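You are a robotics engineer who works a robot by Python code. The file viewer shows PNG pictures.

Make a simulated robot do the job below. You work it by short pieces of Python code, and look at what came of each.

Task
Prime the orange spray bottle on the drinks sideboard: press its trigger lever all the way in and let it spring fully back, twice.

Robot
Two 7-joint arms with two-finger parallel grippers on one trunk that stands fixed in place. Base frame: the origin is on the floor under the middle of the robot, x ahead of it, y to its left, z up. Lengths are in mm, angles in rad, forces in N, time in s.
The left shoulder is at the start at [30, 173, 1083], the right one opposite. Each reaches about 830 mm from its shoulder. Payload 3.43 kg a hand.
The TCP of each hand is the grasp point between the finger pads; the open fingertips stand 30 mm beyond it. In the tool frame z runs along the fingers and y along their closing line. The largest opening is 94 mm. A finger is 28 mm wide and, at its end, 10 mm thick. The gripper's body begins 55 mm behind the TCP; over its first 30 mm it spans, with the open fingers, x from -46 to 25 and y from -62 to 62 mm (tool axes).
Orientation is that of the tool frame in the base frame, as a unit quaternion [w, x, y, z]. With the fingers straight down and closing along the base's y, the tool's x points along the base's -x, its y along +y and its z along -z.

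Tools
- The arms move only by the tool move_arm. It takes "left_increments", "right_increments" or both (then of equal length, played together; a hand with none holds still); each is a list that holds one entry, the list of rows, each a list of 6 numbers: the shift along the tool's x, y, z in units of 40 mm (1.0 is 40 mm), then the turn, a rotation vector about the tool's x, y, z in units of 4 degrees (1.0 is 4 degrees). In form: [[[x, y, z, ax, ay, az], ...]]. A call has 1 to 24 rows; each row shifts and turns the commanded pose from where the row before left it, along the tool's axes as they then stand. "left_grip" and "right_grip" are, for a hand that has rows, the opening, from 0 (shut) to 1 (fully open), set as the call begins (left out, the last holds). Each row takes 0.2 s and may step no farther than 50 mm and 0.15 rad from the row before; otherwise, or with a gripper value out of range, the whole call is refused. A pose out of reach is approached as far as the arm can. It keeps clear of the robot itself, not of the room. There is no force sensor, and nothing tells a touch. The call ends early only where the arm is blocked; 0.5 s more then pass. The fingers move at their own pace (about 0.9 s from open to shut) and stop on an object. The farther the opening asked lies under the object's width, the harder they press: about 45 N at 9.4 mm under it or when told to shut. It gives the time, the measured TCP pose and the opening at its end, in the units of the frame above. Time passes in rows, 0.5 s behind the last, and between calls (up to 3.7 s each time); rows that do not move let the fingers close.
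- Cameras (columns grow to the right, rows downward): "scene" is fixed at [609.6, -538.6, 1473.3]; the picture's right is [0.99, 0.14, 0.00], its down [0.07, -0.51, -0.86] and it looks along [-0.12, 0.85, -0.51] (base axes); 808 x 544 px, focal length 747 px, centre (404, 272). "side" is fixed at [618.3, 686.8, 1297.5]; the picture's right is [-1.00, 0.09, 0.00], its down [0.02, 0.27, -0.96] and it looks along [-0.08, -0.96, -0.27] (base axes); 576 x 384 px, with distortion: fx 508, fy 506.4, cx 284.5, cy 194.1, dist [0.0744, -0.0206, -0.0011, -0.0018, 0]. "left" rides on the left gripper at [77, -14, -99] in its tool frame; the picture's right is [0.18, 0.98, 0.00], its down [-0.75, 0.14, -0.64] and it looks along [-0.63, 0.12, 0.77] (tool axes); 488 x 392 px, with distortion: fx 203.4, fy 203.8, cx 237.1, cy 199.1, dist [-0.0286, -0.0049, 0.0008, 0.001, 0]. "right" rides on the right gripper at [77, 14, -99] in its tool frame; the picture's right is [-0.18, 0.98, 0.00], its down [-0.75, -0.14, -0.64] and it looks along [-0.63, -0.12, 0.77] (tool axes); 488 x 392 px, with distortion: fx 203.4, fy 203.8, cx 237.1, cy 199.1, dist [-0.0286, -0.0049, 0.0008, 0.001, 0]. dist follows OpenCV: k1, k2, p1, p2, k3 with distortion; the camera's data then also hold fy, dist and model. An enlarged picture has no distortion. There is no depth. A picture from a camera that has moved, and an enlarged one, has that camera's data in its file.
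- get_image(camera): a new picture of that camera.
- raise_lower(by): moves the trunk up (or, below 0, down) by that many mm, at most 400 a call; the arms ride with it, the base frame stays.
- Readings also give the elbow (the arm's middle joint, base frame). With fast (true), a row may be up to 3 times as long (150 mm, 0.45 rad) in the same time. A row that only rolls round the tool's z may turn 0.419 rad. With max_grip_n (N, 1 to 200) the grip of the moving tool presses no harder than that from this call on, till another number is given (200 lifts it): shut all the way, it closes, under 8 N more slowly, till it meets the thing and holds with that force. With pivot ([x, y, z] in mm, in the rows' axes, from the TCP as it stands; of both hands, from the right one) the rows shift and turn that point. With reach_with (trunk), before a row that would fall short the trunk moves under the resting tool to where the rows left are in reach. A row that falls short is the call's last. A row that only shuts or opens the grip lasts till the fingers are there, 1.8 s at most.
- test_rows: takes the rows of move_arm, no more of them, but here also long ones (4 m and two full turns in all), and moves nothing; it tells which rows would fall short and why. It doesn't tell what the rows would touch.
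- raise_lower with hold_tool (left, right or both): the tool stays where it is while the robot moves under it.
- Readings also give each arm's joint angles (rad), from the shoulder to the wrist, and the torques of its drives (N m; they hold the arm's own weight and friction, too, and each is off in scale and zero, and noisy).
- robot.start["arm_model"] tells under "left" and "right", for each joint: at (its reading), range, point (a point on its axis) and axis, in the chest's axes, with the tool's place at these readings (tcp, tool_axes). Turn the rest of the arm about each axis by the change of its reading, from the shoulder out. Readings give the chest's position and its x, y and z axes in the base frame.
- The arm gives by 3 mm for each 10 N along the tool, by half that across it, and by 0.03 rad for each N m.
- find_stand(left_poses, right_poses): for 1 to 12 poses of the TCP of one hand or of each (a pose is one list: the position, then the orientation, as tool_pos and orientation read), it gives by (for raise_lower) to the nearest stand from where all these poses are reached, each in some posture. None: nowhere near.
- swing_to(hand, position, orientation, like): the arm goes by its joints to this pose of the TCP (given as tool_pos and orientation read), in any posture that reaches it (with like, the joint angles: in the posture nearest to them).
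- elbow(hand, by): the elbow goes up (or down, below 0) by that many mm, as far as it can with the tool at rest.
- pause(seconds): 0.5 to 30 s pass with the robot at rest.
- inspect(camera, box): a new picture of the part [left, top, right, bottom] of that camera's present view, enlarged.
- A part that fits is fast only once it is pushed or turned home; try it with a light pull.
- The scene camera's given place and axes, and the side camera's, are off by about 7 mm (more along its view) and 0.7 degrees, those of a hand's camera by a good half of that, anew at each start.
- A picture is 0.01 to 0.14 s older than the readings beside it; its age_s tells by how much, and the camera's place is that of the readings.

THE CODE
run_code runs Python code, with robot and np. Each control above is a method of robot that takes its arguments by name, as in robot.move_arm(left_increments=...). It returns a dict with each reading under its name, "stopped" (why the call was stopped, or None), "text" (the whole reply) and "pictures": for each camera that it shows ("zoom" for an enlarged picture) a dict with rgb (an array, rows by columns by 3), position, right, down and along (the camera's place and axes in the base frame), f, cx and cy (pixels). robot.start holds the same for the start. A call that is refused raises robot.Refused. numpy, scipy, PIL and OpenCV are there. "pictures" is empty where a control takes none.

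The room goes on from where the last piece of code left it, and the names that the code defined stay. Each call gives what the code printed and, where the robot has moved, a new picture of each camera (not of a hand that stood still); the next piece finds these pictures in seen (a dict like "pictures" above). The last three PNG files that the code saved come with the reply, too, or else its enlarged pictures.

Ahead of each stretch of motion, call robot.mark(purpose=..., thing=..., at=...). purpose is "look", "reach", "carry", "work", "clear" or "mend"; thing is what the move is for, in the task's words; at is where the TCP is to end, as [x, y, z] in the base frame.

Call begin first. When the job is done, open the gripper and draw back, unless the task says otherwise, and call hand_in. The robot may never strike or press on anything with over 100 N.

Request:
begin()

```text
The code runs in /workdir/runs/start0.
clock: 0.0
left_tool_pos: [453.9, 192.8, 1150.7]
left_orientation: [-0.001, 0.0, 1.0, 0.0]
left_gripper_width: 93.9
left_joint angles: [-0.164, 0.311, 0.019, 1.487, -0.354, 1.419, 0.25]
left_joint torques: [-3.52, -9.85, 2.5, -5.48, -0.09, -0.08, 0.11]
left_elbow: [162.2, 255.0, 1371.1]
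right_tool_pos: [411.3, -121.3, 1207.2]
right_orientation: [0.0, 0.0, 1.0, -0.001]
right_gripper_width: 94.2
right_joint angles: [-0.391, 0.255, 0.016, 1.471, -0.325, 1.559, 0.433]
right_joint torques: [-4.06, -7.44, 1.27, -7.32, 0.12, 0.02, -0.03]
right_elbow: [138.2, -235.1, 1383.6]
trunk travel left (down, up): [-200.0, 210.0]
chest position: [0.1, 0.1, 1082.3]
chest axes: [[1.0, 0.0, 0.0], [0.0, 1.0, 0.0], [0.0, 0.0, 1.0]]
at 0 s; pictures: scene, right, left, side
```

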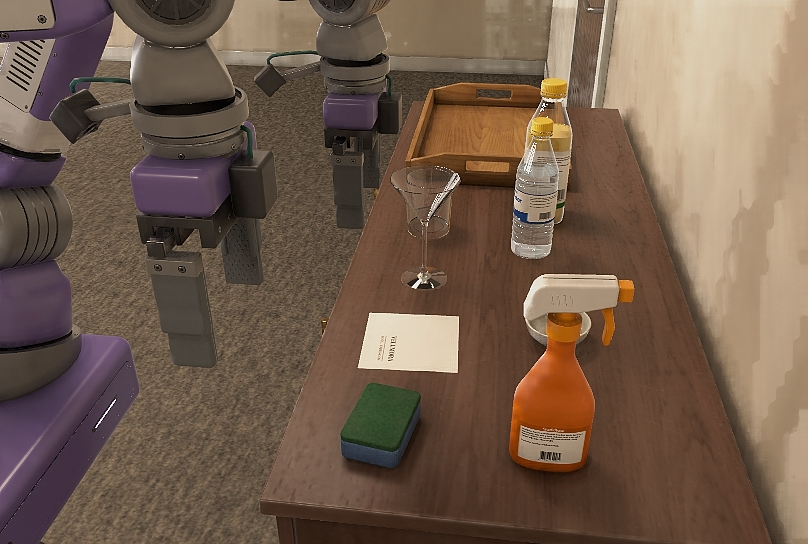

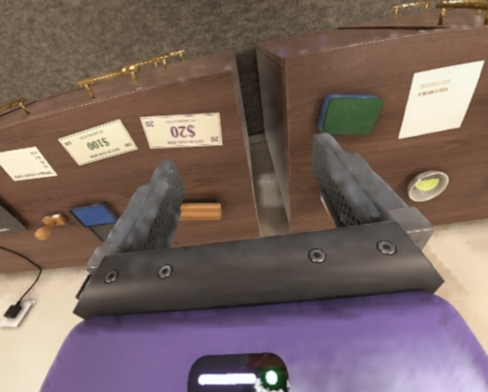

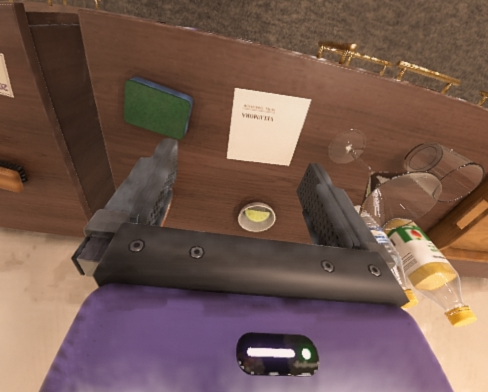

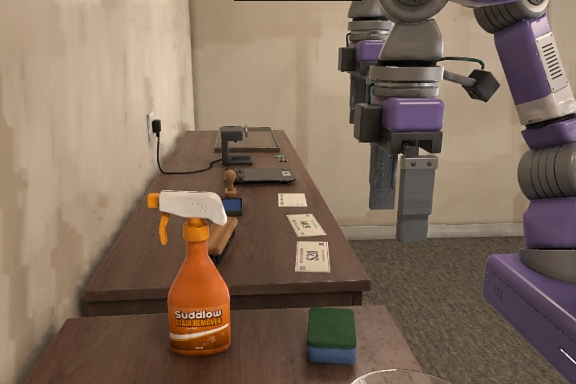

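```python
print(robot.start.keys())
for k,v in robot.start['pictures'].items():
    print(k,{a:(b if a!='rgb' else b.shape) for a,b in v.items()})
print(robot.start['arm_model'])
z1=robot.inspect(camera='scene',box=[500,255,660,375])
z2=robot.inspect(camera='side',box=[135,175,255,265])
print(z1['text']);print(z2['text'])
for z in (z1,z2):
    print({a:(b if a!='rgb' else b.shape) for a,b in z['pictures']['zoom'].items()})
```

```text
dict_keys(['stopped', 'text', 'clock', 'left_tool_pos', 'left_orientation', 'left_gripper_width', 'left_joint angles', 'left_joint torques', 'left_elbow', 'right_tool_pos', 'right_orientation', 'right_gripper_width', 'right_joint angles', 'right_joint torques', 'right_elbow', 'trunk travel left (down, up)', 'chest position', 'chest axes', 'pictures', 'arm_model'])
scene {'position': array([ 609.6, -538.6, 1473.3]), 'right': array([0.9906, 0.1371, 0.    ]), 'down': array([ 0.0701, -0.5062, -0.8596]), 'along': array([-0.1178,  0.8515, -0.511 ]), 'f': 747.3, 'cx': 404.0, 'cy': 272.0, 'age_s': 0.1, 'rgb': (544, 808, 3)}
right {'position': array([ 334.3, -106.6, 1306.8]), 'right': array([ 1.840e-01,  9.829e-01, -3.000e-04]), 'down': array([ 0.754 , -0.1411,  0.6415]), 'along': array([ 0.6306, -0.1183, -0.7671]), 'f': 203.4, 'cx': 237.1, 'cy': 199.1, 'fy': 203.8, 'dist': array([-0.0286, -0.0049,  0.0008,  0.001 ,  0.    ]), 'model': 'radial', 'age_s': 0.082, 'rgb': (392, 488, 3)}
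left {'position': array([ 376.8,  179.8, 1250.1]), 'right': array([-1.841e-01,  9.829e-01, -2.000e-04]), 'down': array([0.7539, 0.1413, 0.6416]), 'along': array([ 0.6308,  0.118 , -0.767 ]), 'f': 203.4, 'cx': 237.1, 'cy': 199.1, 'fy': 203.8, 'dist': array([-0.0286, -0.0049,  0.0008,  0.001 ,  0.    ]), 'model': 'radial', 'age_s': 0.096, 'rgb': (392, 488, 3)}
side {'position': array([ 618.3,  686.8, 1297.5]), 'right': array([-0.9963,  0.0857,  0.    ]), 'down': array([ 0.0234,  0.2722, -0.9619]), 'along': array([-0.0824, -0.9584, -0.2732]), 'f': 508.0, 'cx': 284.5, 'cy': 194.1, 'fy': 506.4, 'dist': array([ 0.0744, -0.0206, -0.0011, -0.0018,  0.    ]), 'model': 'radial', 'age_s': 0.08, 'rgb': (384, 576, 3)}
{'left': {'at': [-0.16389, 0.31102, 0.0192, 1.48685, -0.35395, 1.41965, 0.24958], 'range': [[-2.25147, 2.25147], [-1.46608, 2.05949], [-2.56563, 2.56563], [0.03491, 2.56563], [-2.86234, 2.86234], [-2.00713, 2.00713], [-3.00197, 3.00197]], 'point': [[30.0, 119.2, -148.5], [30.0, 173.4, 0.0], [59.2, 200.5, 88.2], [160.6, 254.0, 285.8], [259.7, 241.5, 304.4], [453.6, 192.1, 273.9], [453.6, 192.1, 203.9]], 'axis': [[0.0, 0.3429, 0.9394], [0.1631, 0.9268, -0.3383], [-0.302, -0.2795, -0.9114], [0.1811, 0.9218, -0.3427], [-0.958, 0.2441, 0.1505], [0.2469, 0.969, 0.0], [-0.0002, 0.0, 1.0]], 'slides': [False, False, False, False, False, False, False], 'tcp': [453.6, 192.1, 68.9], 'tool_axes': [[-1.0, 0.0, -0.0002], [0.0, 1.0, 0.0], [0.0002, 0.0, -1.0]]}, 'right': {'at': [-0.39043, 0.25552, 0.01501, 1.47131, -0.32428, 1.5584, 0.43284], 'range': [[-2.25147, 2.25147], [-1.46608, 2.05949], [-2.56563, 2.56563], [0.03491, 2.56563], [-2.86234, 2.86234], [-2.00713, 2.00713], [-3.00197, 3.00197]], 'point': [[30.0, -119.2, -148.5], [30.0, -173.4, 0.0], [52.6, -196.8, 91.1], [136.9, -235.4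, 299.9], [228.5, -205.6, 332.3], [412.2, -120.7, 329.8], [412.2, -120.7, 259.8]], 'axis': [[0.0, 0.3429, -0.9394], [-0.3806, 0.8687, 0.3171], [0.2338, -0.2414, 0.9419], [-0.394, 0.8621, 0.3187], [0.9077, 0.4194, -0.0124], [-0.4195, 0.9078, 0.0001], [-0.0001, 0.0001, -1.0]], 'slides': [False, False, False, False, False, False, False], 'tcp': [412.2, -120.7, 124.8], 'tool_axes': [[-1.0, -0.0001, 0.0001], [-0.0001, 1.0, 0.0001], [-0.0001, 0.0001, -1.0]]}}
4.53 times; it has an f, cx and cy of its own
4.26 times; it has an f, cx and cy of its own
{'position': array([ 609.6, -538.6, 1473.3]), 'right': array([0.9906, 0.1371, 0.    ]), 'down': array([ 0.0701, -0.5062, -0.8596]), 'along': array([-0.1178,  0.8515, -0.511 ]), 'f': 3387.8, 'cx': -393.9, 'cy': 77.1, 'age_s': 0.1, 'rgb': (544, 808, 3)}
{'position': array([ 618.3,  686.8, 1297.5]), 'right': array([-0.9963,  0.0857,  0.    ]), 'down': array([ 0.0234,  0.2722, -0.9619]), 'along': array([-0.0824, -0.9584, -0.2732]), 'f': 2164.2, 'cx': 666.5, 'cy': 81.5, 'age_s': 0.08, 'rgb': (384, 576, 3)}
at 0 s; pictures: 002_zoom.png, 003_zoom.png
```

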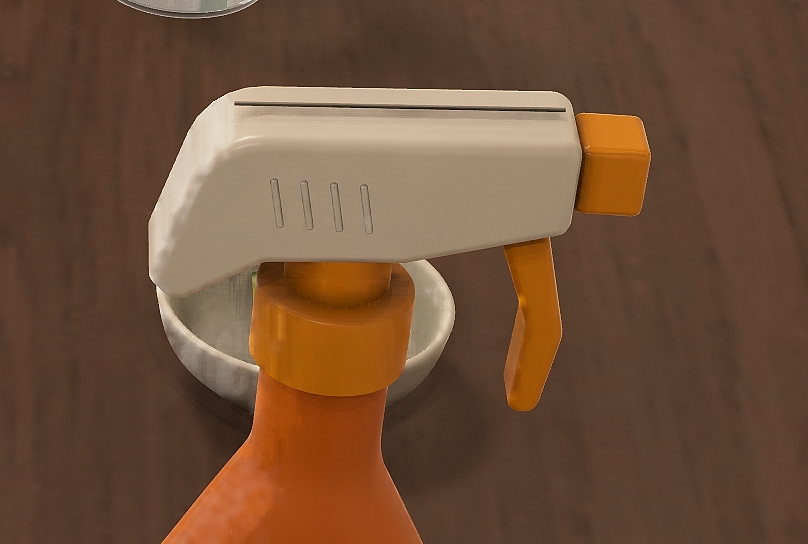

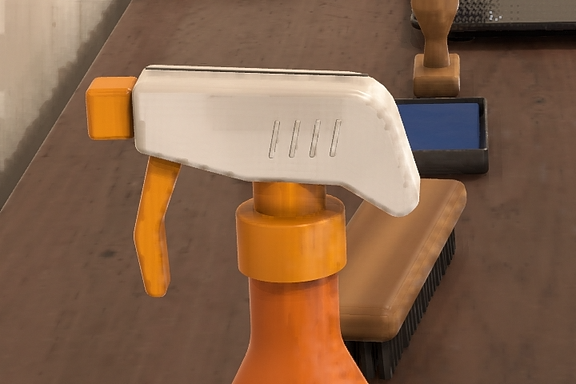

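```python
import cv2
from PIL import Image
def ray(p,u,v):
    if 'dist' in p and p['dist'] is not None:
        K=np.array([[p['f'],0,p['cx']],[0,p.get('fy',p['f']),p['cy']],[0,0,1]])
        x,y=cv2.undistortPoints(np.array([[[u,v]]],float),K,np.array(p['dist']))[0,0]
    else:
        x=(u-p['cx'])/p['f'];y=(v-p['cy'])/p.get('fy',p['f'])
    d=np.array(p['along'])+x*np.array(p['right'])+y*np.array(p['down'])
    return np.array(p['position'],float),d/np.linalg.norm(d)
def tri(*rs):
    A=np.zeros((3,3));b=np.zeros(3)
    for o,d in rs:
        M=np.eye(3)-np.outer(d,d);A+=M;b+=M@o
    X=np.linalg.solve(A,b)
    return X,[round(float(np.linalg.norm(np.cross(X-o,d))),1) for o,d in rs]
def proj(p,X):
    X=np.atleast_2d(np.array(X,float))-p['position']
    c=np.stack([X@p['right'],X@p['down'],X@p['along']],1)
    if 'dist' in p and p['dist'] is not None:
        K=np.array([[p['f'],0,p['cx']],[0,p.get('fy',p['f']),p['cy']],[0,0,1]])
        return cv2.projectPoints(c,np.zeros(3),np.zeros(3),K,np.array(p['dist']))[0][:,0]
    return np.stack([p['cx']+p['f']*c[:,0]/c[:,2],p['cy']+p.get('fy',p['f'])*c[:,1]/c[:,2]],1)
def plane(r,ax,val):
    o,d=r;return o+d*(val-o[ax])/d[ax]
A=z1['pictures']['zoom'];B=z2['pictures']['zoom']
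pts={'trig tip':((522,402),(156,292)),'line front':((566,110),(148,68)),'line back':((235,103),(371,76)),'nozzle':((614,160),(110,107)),'trig knee':((541,318),(149,231)),'trigtop':((528,238),(165,157)),'collar top':((335,284),(291,206))}
for k,(a,b) in pts.items():
    X,e=tri(ray(A,*a),ray(B,*b));print(k,X.round(1),e)
z3=robot.inspect(camera='scene',box=[440,250,700,490])
z4=robot.inspect(camera='side',box=[110,175,380,384])
```

```text
trig tip [ 720.7   55.  1054. ] [0.4, 0.4]
line front [ 719.1   54.6 1125.3] [0.1, 0.1]
line back [ 654.    54.8 1121.4] [0.9, 0.9]
nozzle [ 730.5   56.1 1113.8] [0.2, 0.2]
trig knee [ 721.6   56.3 1074.4] [0.1, 0.1]
trigtop [ 715.8   52.1 1096.4] [0.3, 0.3]
collar top [ 679.    54.1 1080.4] [0.0, 0.0]
at 0 s; pictures: 004_zoom.png, 005_zoom.png
```

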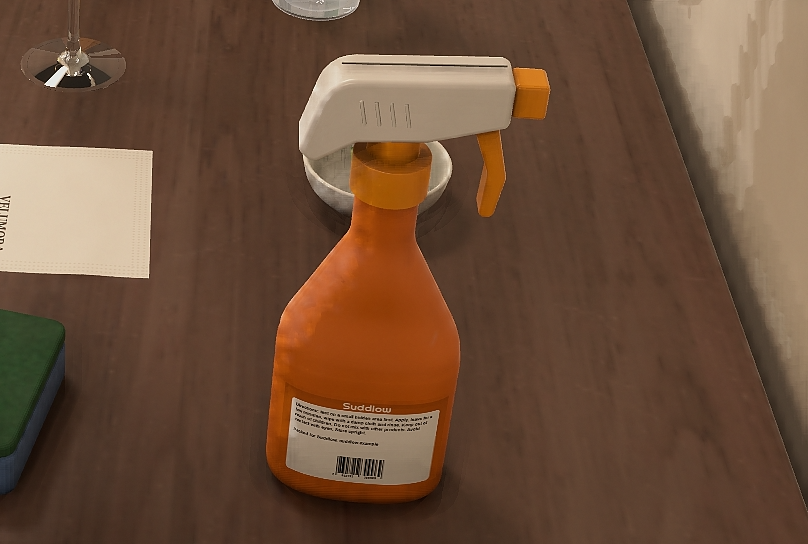

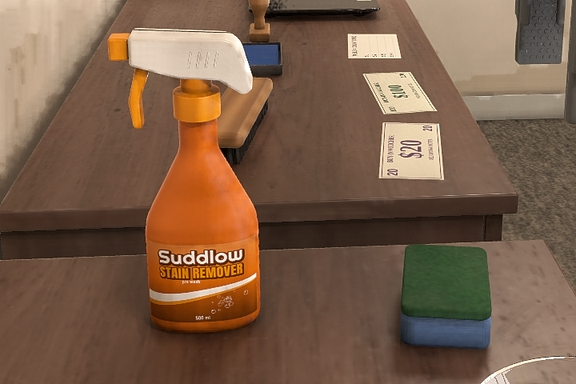

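```python
from scipy.spatial.transform import Rotation as Rot
def q2R(q): return Rot.from_quat([q[1],q[2],q[3],q[0]]).as_matrix()
def R2q(R):
    q=Rot.from_matrix(R).as_quat();return [float(q[3]),float(q[0]),float(q[1]),float(q[2])]
S=robot.start['pictures']
print('profile from side cam (plane y=55 / near face y=67)')
for k,(u,v,y) in {'tail back':(420,195,55),'tail bottom':(402,217,66),'under kink':(337,186,66),'collar L':(237,240,55),'collar R':(346,240,55),'collar bottom near':(291,282,72),'collar top near':(291,224,72),'neck L':(249,310,55),'neck R':(339,310,55),'neck base L':(247,345,55),'neck base R':(342,340,55),'sh L':(233,383,55),'sh R':(367,383,55),'trig knee front':(134,232,55),'trig tip front':(146,292,55),'trig tip back':(168,288,55),'trig top front':(149,157,58),'trig top back':(181,164,58),'nozzle front':(87,110,55)}.items():
    print(k,plane(ray(B,u,v),1,y).round(1))
A2=z3['pictures']['zoom'];B2=z4['pictures']['zoom']
print('table corner',tri(ray(S['scene'],260,502),ray(B2,543,240)))
def draw(p,P,name,col=(0,255,0)):
    im=p['rgb'].copy()
    for u,v in proj(p,P): cv2.circle(im,(int(round(u)),int(round(v))),2,col,-1)
    Image.fromarray(im).save(name)
def tips(pos,q,w):
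    R=q2R(q);return np.array([pos+R@np.array([x,s*(w/2+t),30]) for x in(-14,14) for s in(-1,1) for t in(0,10)])
st=robot.start
TL=tips(np.array(st['left_tool_pos']),st['left_orientation'],94);TR=tips(np.array(st['right_tool_pos']),st['right_orientation'],94)
c1=robot.inspect(camera='scene',box=[130,150,400,380])['pictures']['zoom']
c2=robot.inspect(camera='side',box=[340,160,470,260])['pictures']['zoom']
draw(c1,np.vstack([TL,TR]),'c1.png');draw(c2,np.vstack([TL,TR]),'c2.png')
```

```text
profile from side cam (plane y=55 / near face y=67)
tail back [ 639.7   55.  1083.1]
tail bottom [ 644.9   66.  1080. ]
under kink [ 663.9   66.  1090.4]
collar L [ 695.7   55.  1070.3]
collar R [ 662.7   55.  1069.2]
collar bottom near [ 678.4   72.  1062.5]
collar top near [ 677.5   72.  1080.9]
neck L [ 693.3   55.  1047.3]
neck R [ 665.8   55.  1046.3]
neck base L [ 694.5   55.  1035.7]
neck base R [ 665.3   55.  1036.3]
sh L [ 699.4   55.  1023.1]
sh R [ 658.1   55.  1021.6]
trig knee front [ 726.4   55.  1073.8]
trig tip front [ 724.1   55.  1054.2]
trig tip back [ 717.4   55.  1055.3]
trig top front [ 719.9   58.  1098.5]
trig top back [ 710.6   58.  1096.1]
nozzle front [ 737.6   55.  1112.8]
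table corner (array([394.94729361, -41.56103995, 898.09930014]), [1.6, 1.6])
at 0 s; pictures: c1.png, c2.png
```

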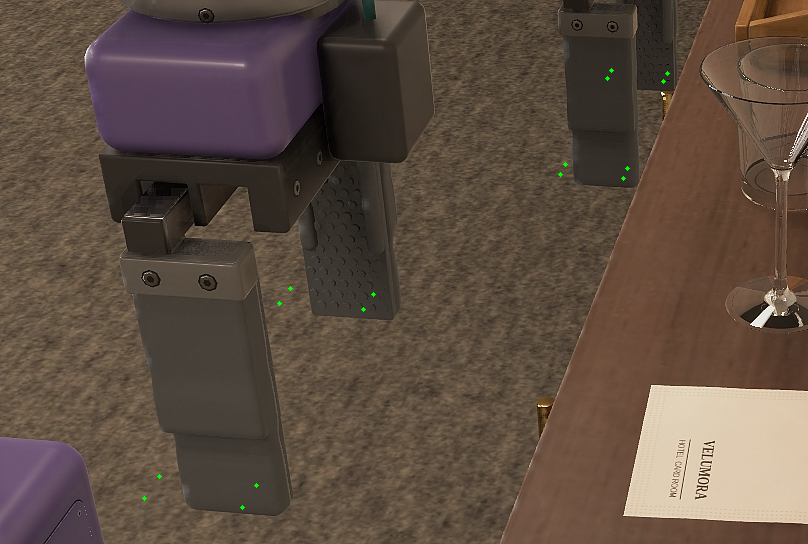

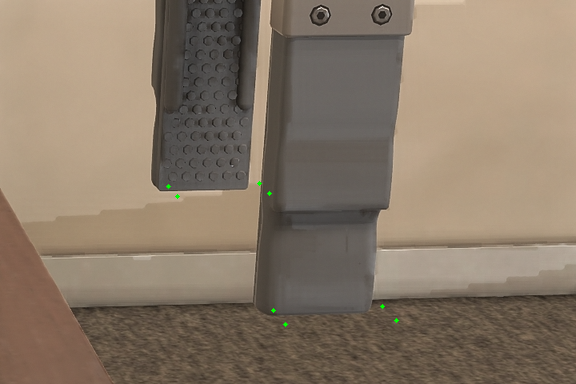

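```python
from scipy.optimize import least_squares
def corr(p,c):
    q=dict(p);R=Rot.from_rotvec(c[3:]).as_matrix()
    q['position']=np.array(p['position'])+c[:3]
    for k in('right','down','along'):q[k]=R@np.array(p[k])
    return q
lp=np.array(st['left_tool_pos']);rp=np.array(st['right_tool_pos'])
known=[(0,c1,rp+[-14,-57,-30],(185,509)),(0,c1,rp+[14,-57,-30],(282,516)),(0,c1,rp+[-14,47,-30],(311,315)),(0,c1,rp+[14,47,-30],(393,320)),
(0,c1,lp+[-14,-57,-30],(574,184)),(0,c1,lp+[14,-57,-30],(637,187)),(0,c1,lp+[14,47,-30],(672,91)),
(1,c2,lp+[14,57,-30],(262,314)),(1,c2,lp+[-14,57,-30],(373,313)),(1,c2,lp+[14,-47,-30],(160,190)),(1,c2,lp+[-14,-47,-30],(248,190))]
pairs=[((A,pts[k][0]),(B,pts[k][1])) for k in('line front','line back','trig tip')]+[((S['scene'],(260,502)),(B2,(543,240)))]
def res(x):
    cs=[x[:6],x[6:]];r=[]
    for i,p,X,uv in known:
        o,d=ray(corr(p,cs[i]),*uv);r+=list(np.cross(X-o,d)/0.8)
    for (pa,a),(pb,b) in pairs:
        o1,d1=ray(corr(pa,cs[0]),*a);o2,d2=ray(corr(pb,cs[1]),*b);n=np.cross(d1,d2);r.append((o1-o2)@n/np.linalg.norm(n)/1.0)
    for c in cs:r+=list(c[:3]/5)+list(c[3:]/0.008)
    return np.array(r)
sol=least_squares(res,np.zeros(12),x_scale=[1,1,1,.001,.001,.001]*2);CS=[sol.x[:6],sol.x[6:]]
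print(CS,np.abs(sol.fun).max())
for k,(a,b) in pts.items():
    X,e=tri(ray(corr(A,CS[0]),*a),ray(corr(B,CS[1]),*b));print(k,X.round(1),e)
print('corner',tri(ray(corr(S['scene'],CS[0]),260,502),ray(corr(B2,CS[1]),543,240)))
def pose_R(th,up):
    th=np.radians(th);z=np.array([np.sin(th),np.cos(th),0]);x=np.array([0,0,1.0*up]);return np.stack([x,np.cross(z,x),z],1)
for up in(1,-1):
  for th in(0,5,10,15,20):
    R=pose_R(th,up);P=np.array([690,55,1056])-15*R[:,2]
    r=robot.find_stand(right_poses=[list(map(float,P))+R2q(R)]);print(up,th,r['text'])
```

```text
[array([-1.18253014e+01, -7.75225561e+00,  5.13595102e+00,  2.22253756e-03,
        2.52989257e-03, -1.12178207e-02]), array([-1.30915062e+00,  6.38357658e+00, -1.10695837e+00, -9.86593544e-04,
        6.25430391e-03, -2.48277502e-03])] 2.365060271808466
trig tip [ 716.7   58.5 1052. ] [0.3, 0.3]
line front [ 715.4   59.3 1123.9] [0.2, 0.2]
line back [ 649.6   60.  1120.3] [0.3, 0.3]
nozzle [ 726.9   60.4 1112.2] [0.0, 0.0]
trig knee [ 717.7   60.1 1072.6] [0.0, 0.0]
trigtop [ 712.    56.3 1094.8] [0.3, 0.3]
collar top [ 674.6   58.3 1078.9] [0.3, 0.3]
corner (array([386.27553731, -39.67599448, 897.2004212 ]), [0.1, 0.1])
1 0 by: None
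1 5 by: None
1 10 by: None
1 15 by: None
1 20 by: 0.0
-1 0 by: None
-1 5 by: None
-1 10 by: None
-1 15 by: None
-1 20 by: 0.0
at 0 s; pictures: scene, side
```

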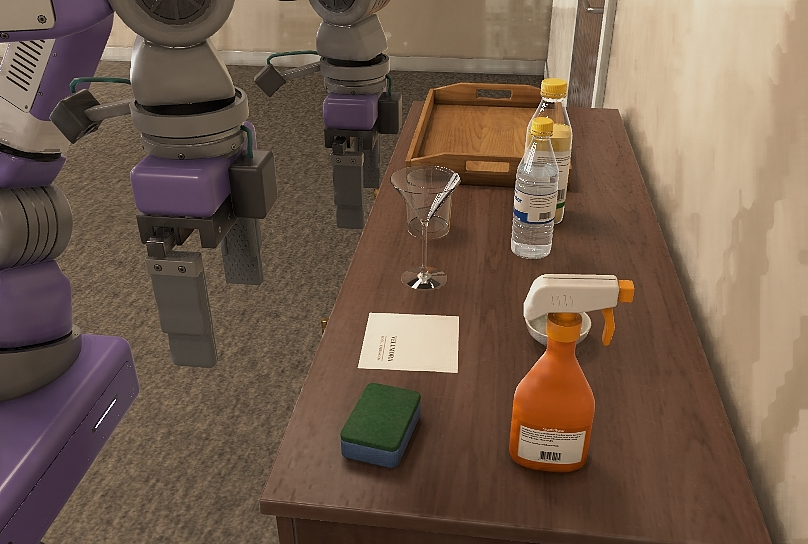

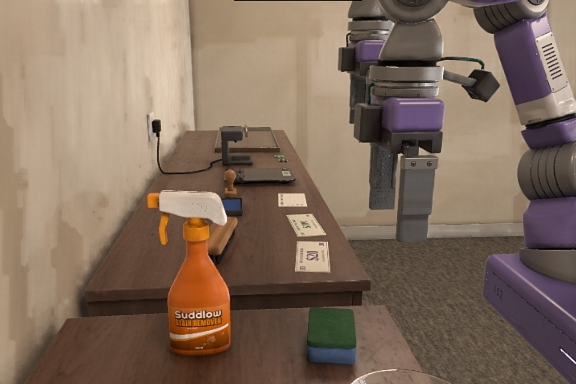

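```python
from scipy.spatial.transform import Slerp
def rows_from(poses,P0,R0):
    rows=[];P=np.array(P0,float);R=R0
    for P1,R1 in poses:
        d=R.T@(np.array(P1)-P)/40;a=Rot.from_matrix(R.T@R1).as_rotvec()/np.radians(4)
        rows.append([float(v) for v in list(d)+list(a)]);P=np.array(P1,float);R=R1
    return rows
def ease(n,k=0.25):
    v=np.minimum(1,np.minimum((np.arange(n)+.7)/(k*n),(n-np.arange(n)-.3)/(k*n)));return np.cumsum(v)/v.sum()
def curve(P0,R0,ctrl,P1,R1,n,k=0.15):
    sl=Slerp([0,1],Rot.from_matrix([R0,R1]));out=[]
    for s in ease(n,k):
        s=min(s,1.0);out.append(((1-s)**2*np.array(P0)+2*s*(1-s)*np.array(ctrl)+s*s*np.array(P1),sl(s).as_matrix()))
    return out
P0=np.array(st['right_tool_pos']);R0=q2R(st['right_orientation'])
for up in(-1,1):
  for th in(15,17,19,21):
    R=pose_R(th,up);P=np.array([690,59,1055])-15*R[:,2];pre=P-70*R[:,2]
    poses=curve(P0,R0,pre-60*R[:,2]+[-30,0,40],pre,R,20)+[(pre+35*R[:,2],R),(P,R)]
    r=robot.test_rows(right_increments=[rows_from(poses,P0,R0)]);print(up,th,r['text'])
print(r.keys())
```

```text
-1 15 every row is in reach
-1 17 every row is in reach
-1 19 every row is in reach
-1 21 every row is in reach
1 15 every row is in reach
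1 17 every row is in reach
1 19 every row is in reach
1 21 every row is in reach
dict_keys(['stopped', 'text', 'every row is in reach', 'pictures'])
at 0 s; pictures: scene, side
```

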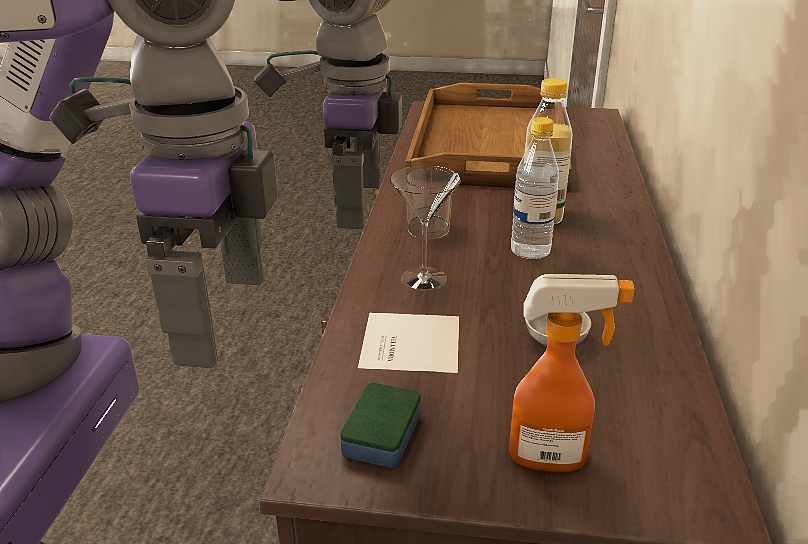

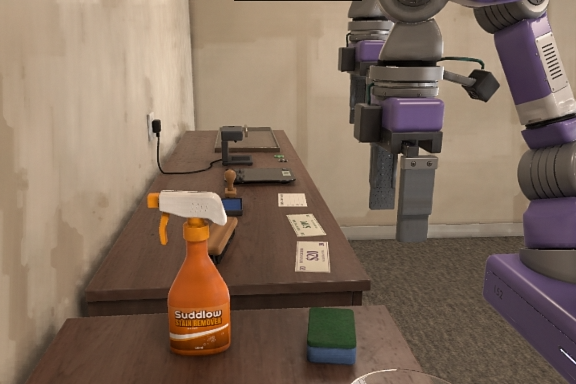

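```python
sd=corr(S['side'],CS[1]);sc=corr(S['scene'],CS[0])
print('note20',tri(ray(sd,313,256),ray(S['right'],182,131)))
print('stamp top',tri(ray(sd,230,174),ray(S['right'],42,233)))
print('sponge',tri(ray(sd,332,326),ray(S['right'],352,116),ray(sc,381,415)))
print('wall/back edge',plane(ray(sc,770,540),2,897),plane(ray(sc,620,110),2,897))
TH=17;Rg=pose_R(TH,-1);Pg=np.array([690,59,1055])-11*Rg[:,2];pre=Pg-68*Rg[:,2]
poses=curve(P0,R0,pre-90*Rg[:,2]+[-25,0,25],pre,Rg,16,0.12)
rows=rows_from(poses,P0,R0)
for (P,R),r in zip(poses,rows):
    print(P.round(),'cam',(P+R@[100,14,-99]).round(),'wrist',(P-205*R[:,2]).round(),round(40*np.linalg.norm(r[:3]),1),round(np.radians(4)*np.linalg.norm(r[3:]),3))
print(robot.test_rows(right_increments=[rows+rows_from([(pre+34*Rg[:,2],Rg),(Pg+[3,0,0],Rg)],pre,Rg)])['text'])
```

```text
note20 (array([ 472.02359986, -248.50599556,  897.5715041 ]), [1.7, 1.7])
stamp top (array([ 643.19519945, -704.62804694,  959.3363264 ]), [2.9, 2.9])
sponge (array([491.97254149,  74.4140259 , 927.66518382]), [2.9, 4.3, 3.1])
wall/back edge [880.9368926  -24.68049101 897.        ] [ 892.65888646 1254.3334103   897.        ]
[ 421. -120. 1201.] cam [ 318. -111. 1297.] wrist [ 415. -125. 1406.] 12.0 0.049
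[ 445. -118. 1186.] cam [ 334. -120. 1273.] wrist [ 423. -136. 1389.] 28.3 0.118
[ 471. -114. 1170.] cam [ 353. -130. 1246.] wrist [ 432. -148. 1368.] 30.4 0.133
[ 495. -110. 1155.] cam [ 372. -139. 1219.] wrist [ 441. -160. 1346.] 28.7 0.133
[ 518. -105. 1141.] cam [ 392. -146. 1191.] wrist [ 450. -172. 1323.] 27.1 0.133
[ 539.  -99. 1128.] cam [ 413. -152. 1163.] wrist [ 460. -183. 1298.] 25.5 0.133
[ 559.  -93. 1117.] cam [ 434. -156. 1136.] wrist [ 472. -194. 1272.] 24.0 0.133
[ 577.  -86. 1106.] cam [ 456. -158. 1109.] wrist [ 484. -203. 1245.] 22.5 0.133
[ 594.  -78. 1096.] cam [ 479. -159. 1083.] wrist [ 497. -211. 1218.] 21.0 0.133
[ 610.  -70. 1087.] cam [ 502. -157. 1057.] wrist [ 512. -217. 1190.] 19.7 0.133
[ 624.  -61. 1078.] cam [ 525. -152. 1034.] wrist [ 528. -221. 1163.] 18.4 0.133
[ 636.  -52. 1071.] cam [ 549. -146. 1012.] wrist [ 545. -223. 1136.] 17.2 0.133
[ 647.  -42. 1065.] cam [ 573. -137.  992.] wrist [ 563. -223. 1109.] 16.2 0.133
[ 657.  -31. 1060.] cam [ 596. -125.  974.] wrist [ 582. -220. 1084.] 15.3 0.133
[ 664.  -21. 1056.] cam [ 616. -113.  960.] wrist [ 600. -215. 1063.] 13.0 0.118
[ 667.  -17. 1055.] cam [ 625. -107.  955.] wrist [ 607. -213. 1055.] 5.2 0.049
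every row is in reach
at 0 s; pictures: scene, side
```

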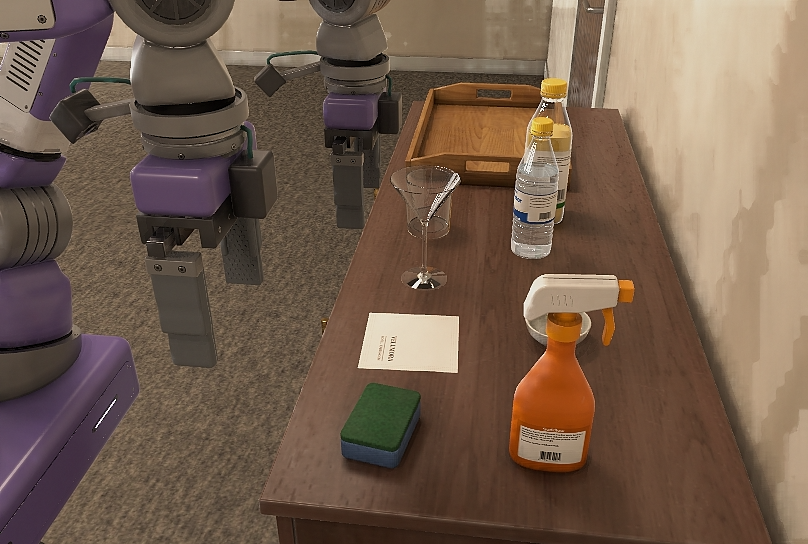

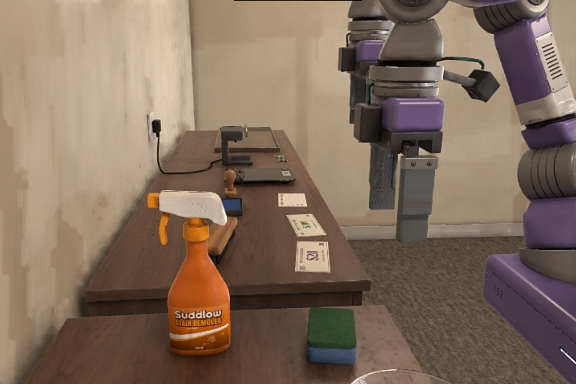

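```python
robot.mark(purpose='reach',thing='trigger lever of the orange spray bottle',at=[float(v) for v in pre])
r=robot.move_arm(right_increments=[rows],right_grip=0.85);print(r['text'])
cmdP,cmdR=pre.copy(),Rg.copy()
print(pre,R2q(Rg))
za=robot.inspect(camera='side',box=[130,170,280,270])['pictures']['zoom']
zb=robot.inspect(camera='scene',box=[480,255,690,395])['pictures']['zoom']
zc=robot.inspect(camera='right',box=[140,40,360,220])['pictures']['zoom']
```

```text
clock: 3.6
left_tool_pos: [453.8, 192.7, 1150.8]
left_orientation: [-0.001, 0.0, 1.0, 0.0]
left_gripper_width: 93.9
left_joint angles: [-0.164, 0.311, 0.019, 1.487, -0.354, 1.419, 0.25]
left_joint torques: [-3.52, -9.54, 1.91, -5.43, 0.02, 0.0, 0.11]
left_elbow: [162.2, 255.0, 1371.1]
right_tool_pos: [666.3, -15.7, 1056.3]
right_orientation: [0.568, -0.422, 0.568, 0.42]
right_gripper_width: 79.9
right_joint angles: [0.475, 1.326, 1.009, 0.991, 0.351, 0.848, -1.794]
right_joint torques: [-6.73, -14.91, 5.02, -1.8, 1.17, 0.14, -0.07]
right_elbow: [323.8, -304.3, 1099.8]
right joints allow a turn about the tool's z of: [5.061, -1.745]
trunk travel left (down, up): [-200.0, 210.0]
chest position: [-0.0, 0.1, 1082.3]
chest axes: [[1.0, 0.0, 0.0001], [0.0, 1.0, 0.0], [-0.0001, 0.0, 1.0]]
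[ 666.90263533  -16.54807572 1055.        ] [0.5684126372457637, -0.4206032261161531, 0.5684126372457637, 0.4206032261161531]
at 4 s; pictures: scene, right, side, 031_zoom.png, 032_zoom.png, 033_zoom.png
```

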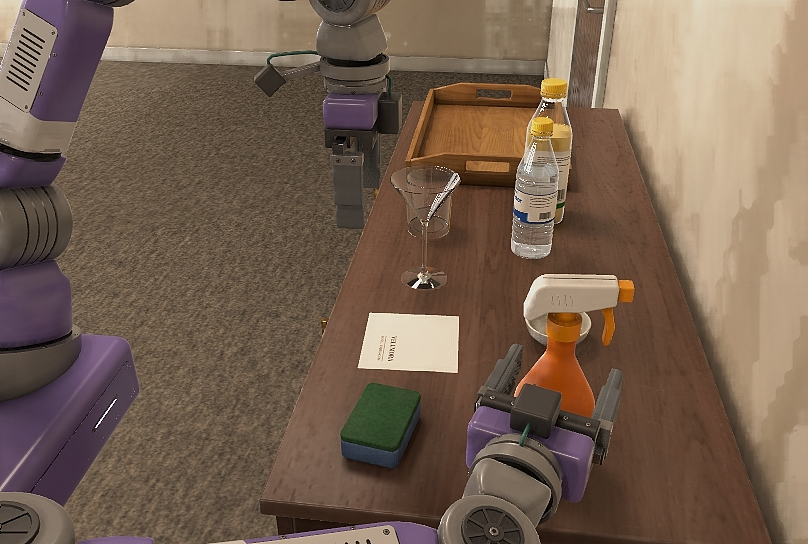

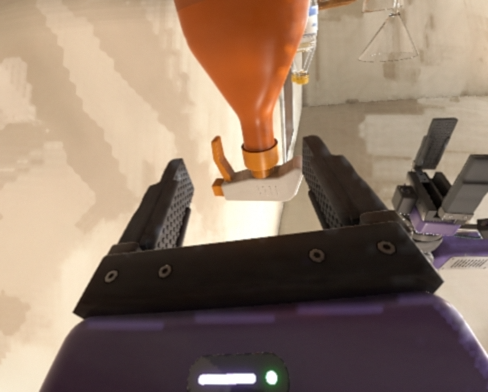

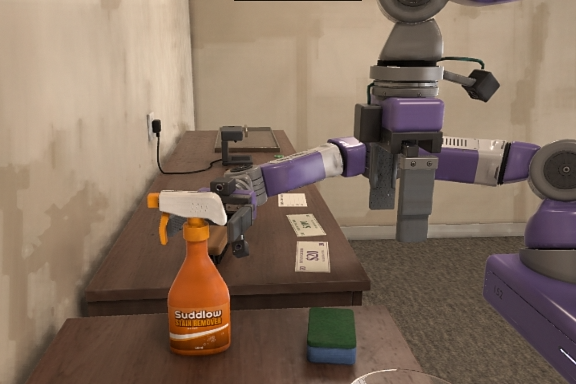

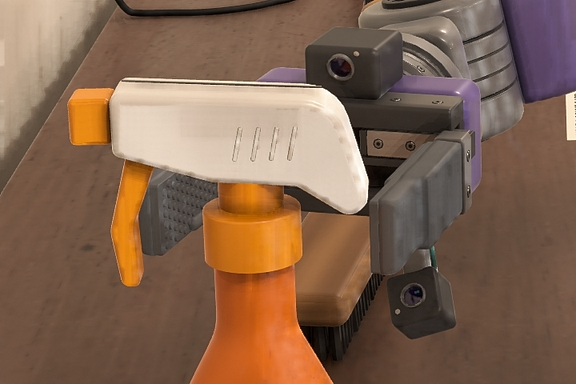

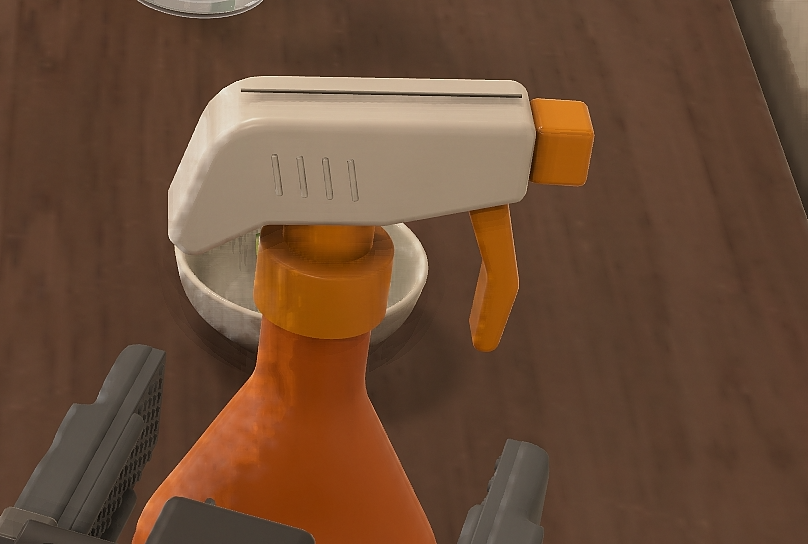

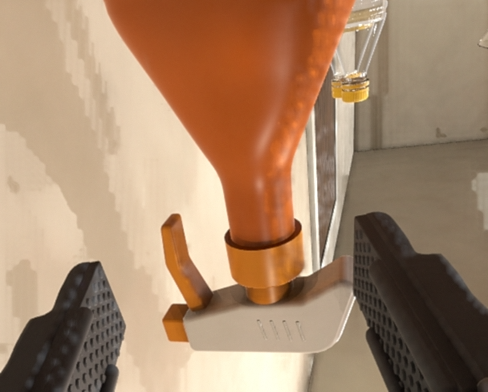

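```python
Pm=np.array(r['right_tool_pos']);Rm=q2R(r['right_orientation']);w=r['right_gripper_width']
T=lambda x,y,z:Pm+Rm@np.array([x,y,z])
for nm,X in {'back top':T(-14,w/2,30),'back bot':T(14,w/2,30),'front top':T(-14,-w/2,30),'front bot':T(14,-w/2,30)}.items():
    print(nm,X.round(1),proj(corr(za,CS[1]),X).round(),proj(corr(zb,CS[0]),X).round(),proj(zc,X).round())
print('back top tri',tri(ray(corr(za,CS[1]),370,203),ray(corr(zb,CS[0]),165,349)))
print('trig tip',tri(ray(corr(za,CS[1]),132,283),ray(corr(zb,CS[0]),486,345),ray(zc,172,219)))
print('trig tip',tri(ray(corr(zb,CS[0]),486,345),ray(zc,172,219)))
print('collar mid',tri(ray(corr(za,CS[1]),253,235),ray(corr(zb,CS[0]),324,279),ray(zc,265,250)))
def up(p,name,s=2,P=None):
    im=cv2.resize(p['rgb'],None,fx=s,fy=s,interpolation=cv2.INTER_CUBIC)
    if P is not None:
        for u,v in proj(p,P): cv2.circle(im,(int(round((u+.5)*s-.5)),int(round((v+.5)*s-.5))),2,(0,255,0),-1)
    Image.fromarray(im).save(name)
ax=np.array([674.6,58.5]);t=np.linspace(0,2*np.pi,24,endpoint=False)
ring=np.vstack([np.c_[ax[0]+16.5*np.cos(t),ax[1]+16.5*np.sin(t),np.full(24,z)] for z in(1061,1079)])
F=np.array([T(x,s*w/2,z) for x in(-14,14) for s in(-1,1) for z in(30,)])
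up(corr(za,CS[1]),'a.png',2,np.vstack([ring,F]));up(corr(zb,CS[0]),'b.png',1.5,np.vstack([ring,F]));up(zc,'c.png',2,np.vstack([ring,F]))
```

```text
back top [ 636.8   24.7 1070.2] [[368. 195.]] [[172. 341.]] [[336. 297.]]
back bot [ 636.8   24.6 1042.2] [[369. 268.]] [[163. 434.]] [[335. 224.]]
front top [ 713.2    1.4 1070.3] [[160. 179.]] [[508. 423.]] [[123. 330.]]
front bot [ 713.3    1.4 1042.3] [[164. 250.]] [[492. 518.]] [[ 96. 266.]]
back top tri (array([ 635.73645647,   25.27884825, 1067.19711925]), [0.3, 0.3])
trig tip (array([ 714.97500665,   60.39825217, 1052.52420735]), [1.4, 2.6, 3.7])
trig tip (array([ 713.88745654,   59.25289367, 1052.60565633]), [3.0, 3.0])
collar mid (array([ 673.3505358 ,   59.22125758, 1068.71699243]), [1.7, 1.9, 3.4])
at 4 s; pictures: a.png, b.png, c.png
```

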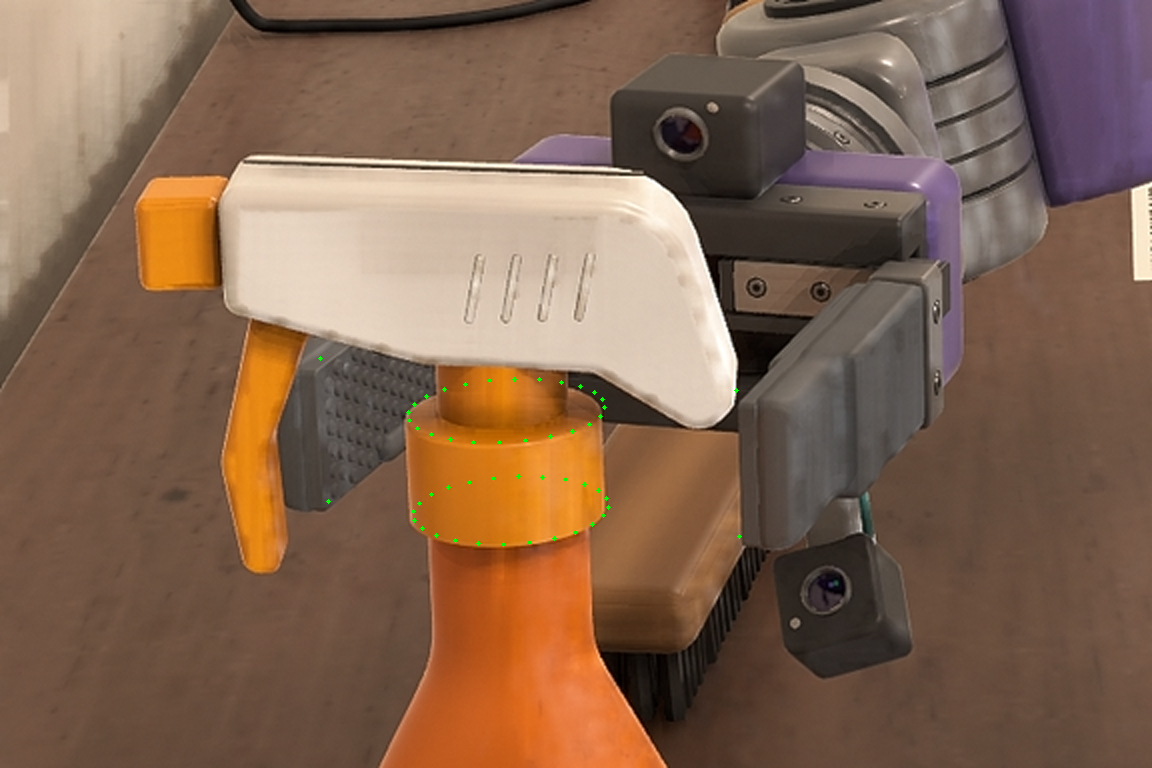

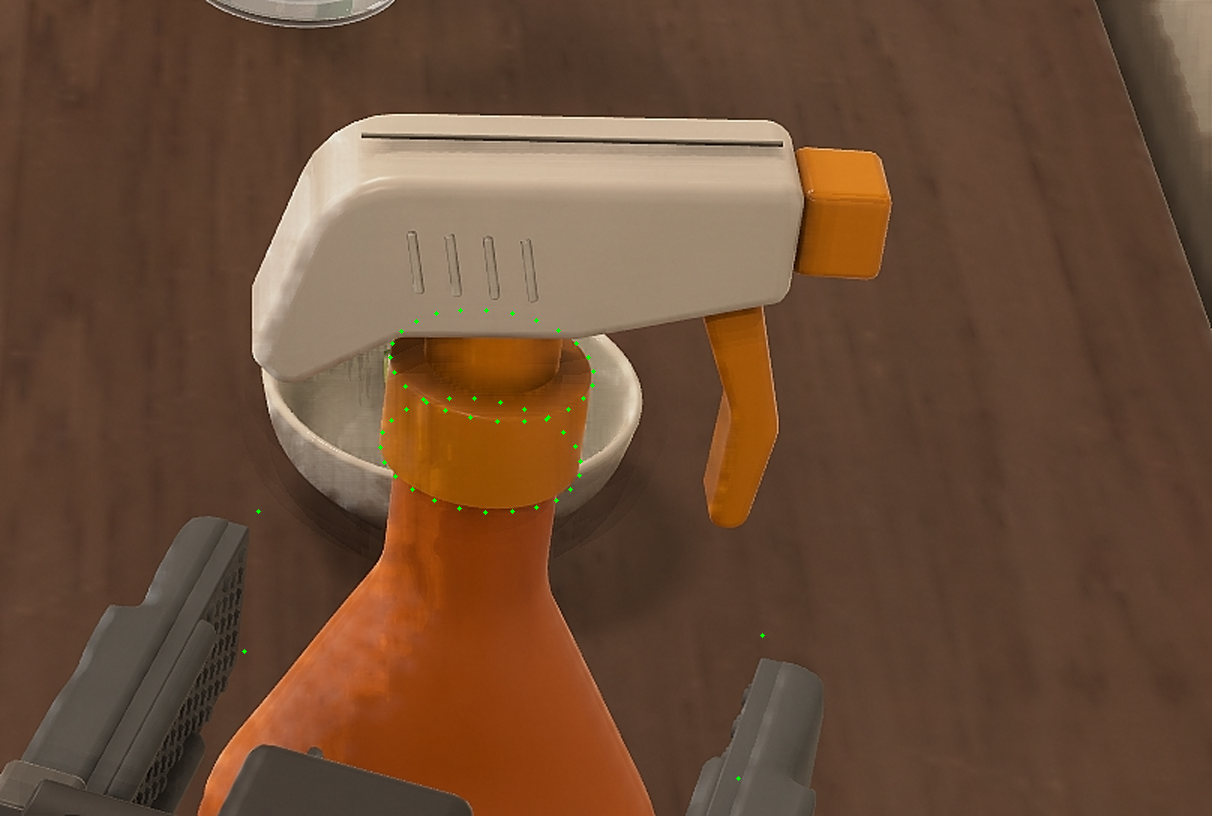

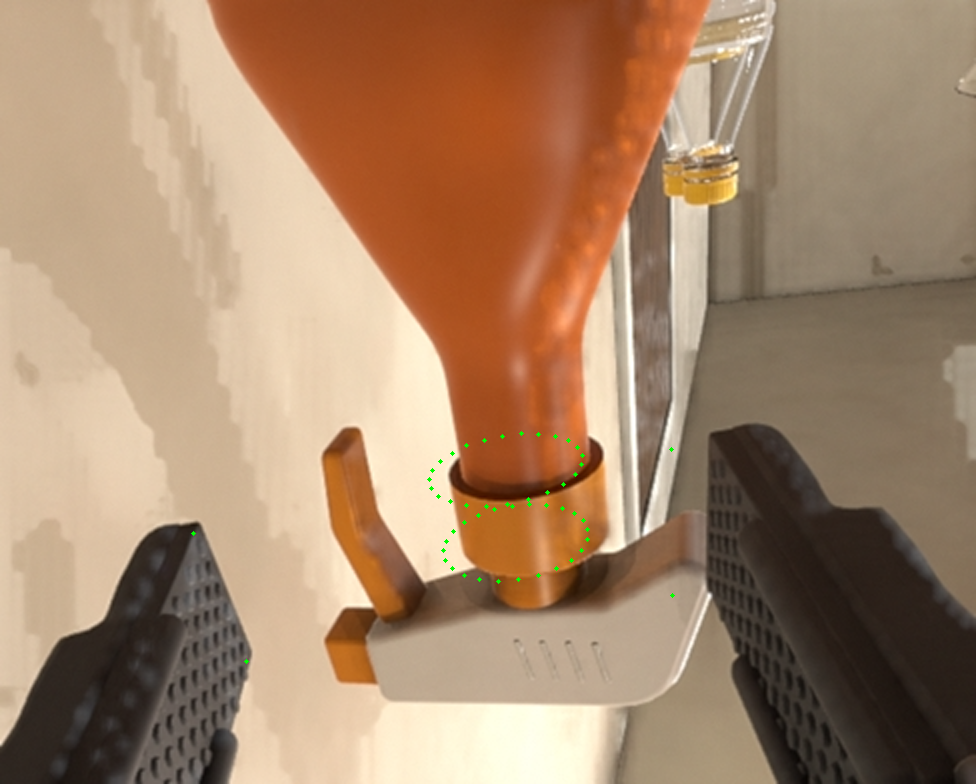

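```python
u=-Rg[:,1];zt=Rg[:,2];AX=np.array([675.3,58.7,1055.])
Pg=AX+14.5*u-10*zt
poses=[(cmdP+(Pg-cmdP)*s,Rg) for s in(0.2,0.5,0.78,0.94,1.0)]
robot.mark(purpose='reach',thing='trigger lever of the orange spray bottle',at=[float(v) for v in Pg])
r=robot.move_arm(right_increments=[rows_from(poses,cmdP,cmdR)],right_grip=72/94);cmdP=Pg.copy()
def rep(r):print(r['stopped'],{k:r[k] for k in('clock','right_tool_pos','right_orientation','right_gripper_width','right_joint torques')})
def look():
    return (robot.inspect(camera='side',box=[130,170,280,270])['pictures']['zoom'],robot.inspect(camera='scene',box=[480,255,690,395])['pictures']['zoom'],robot.inspect(camera='right',box=[110,90,360,290])['pictures']['zoom'])
rep(r);print(Pg);L0=look()
```

```text
None {'clock': 5.0, 'right_tool_pos': [686.2, 45.8, 1055.4], 'right_orientation': [0.568, -0.422, 0.568, 0.42], 'right_gripper_width': 72.1, 'right_joint torques': [-7.15, -15.32, 4.28, -2.07, 1.14, 0.11, 0.02]}
[ 686.24270191   44.89756272 1055.        ]
at 5 s; pictures: scene, right, side, 036_zoom.png, 037_zoom.png, 038_zoom.png
```

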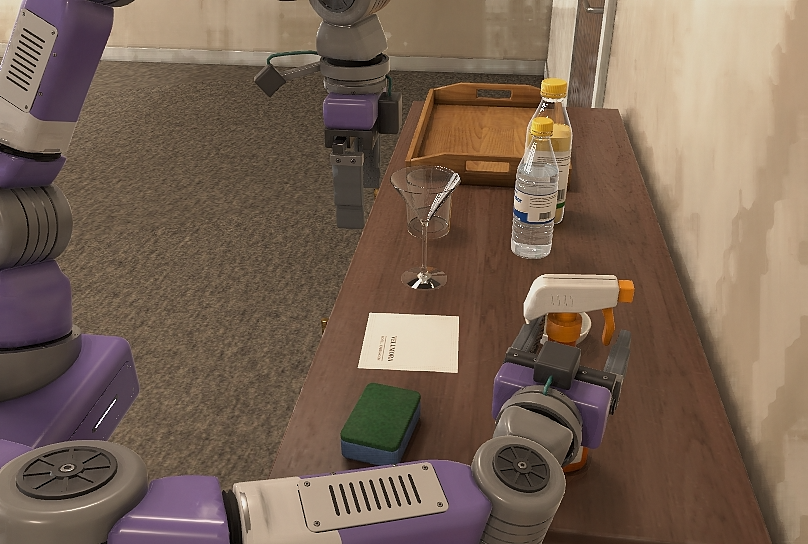

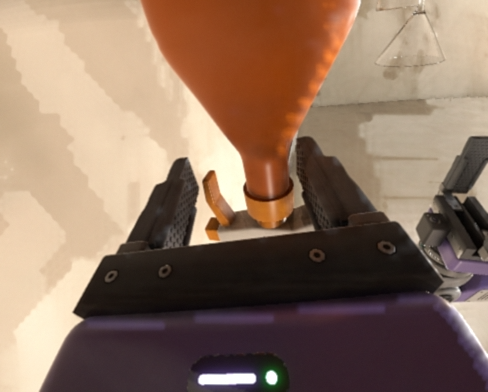

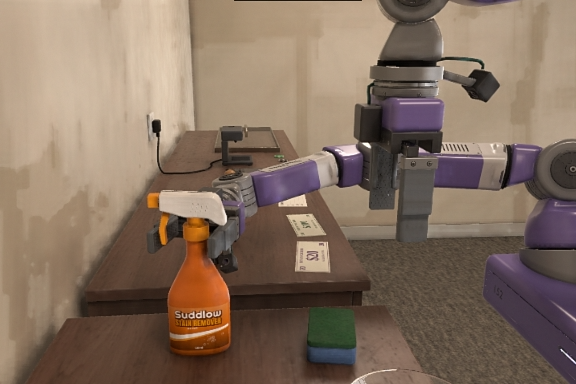

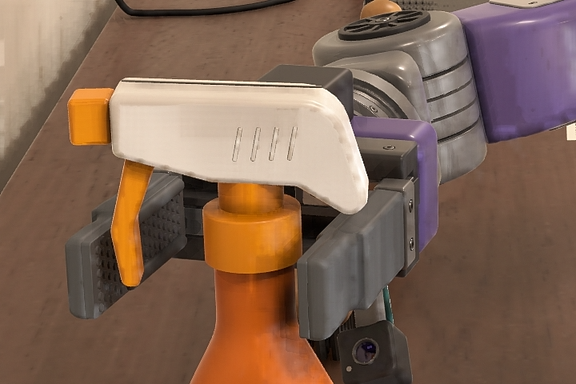

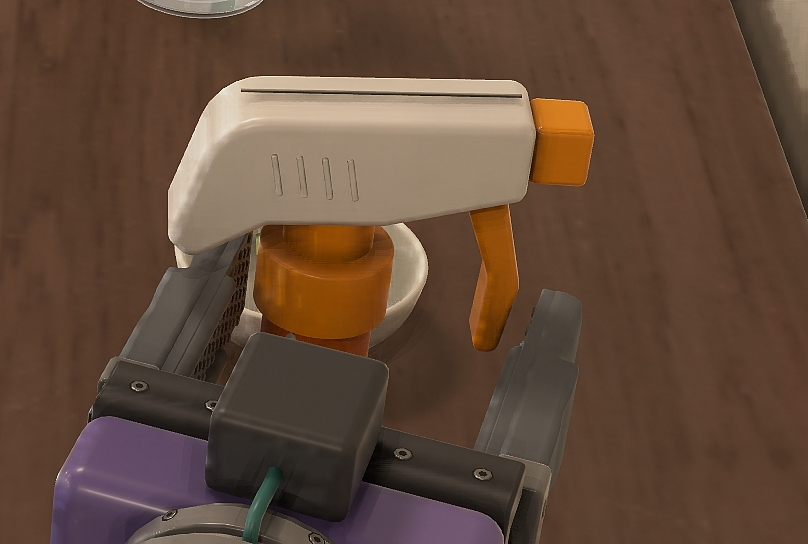

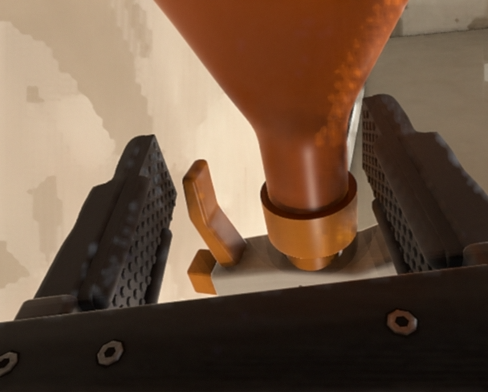

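```python
SH=7.0
Pp=Pg-SH*u
robot.mark(purpose='work',thing='trigger lever of the orange spray bottle',at=[float(v) for v in Pp])
r=robot.move_arm(right_increments=[rows_from([(Pp,Rg),(Pp,Rg),(Pp,Rg)],cmdP,cmdR)],right_grip=0.0);cmdP=Pp.copy()
rep(r);L1=look()
```

```text
None {'clock': 6.5, 'right_tool_pos': [679.2, 48.3, 1056.5], 'right_orientation': [0.566, -0.418, 0.57, 0.423], 'right_gripper_width': 48.9, 'right_joint torques': [-6.93, -15.42, 4.42, -2.24, 0.96, 0.05, -0.33]}
at 7 s; pictures: scene, right, side, 041_zoom.png, 042_zoom.png, 043_zoom.png
```

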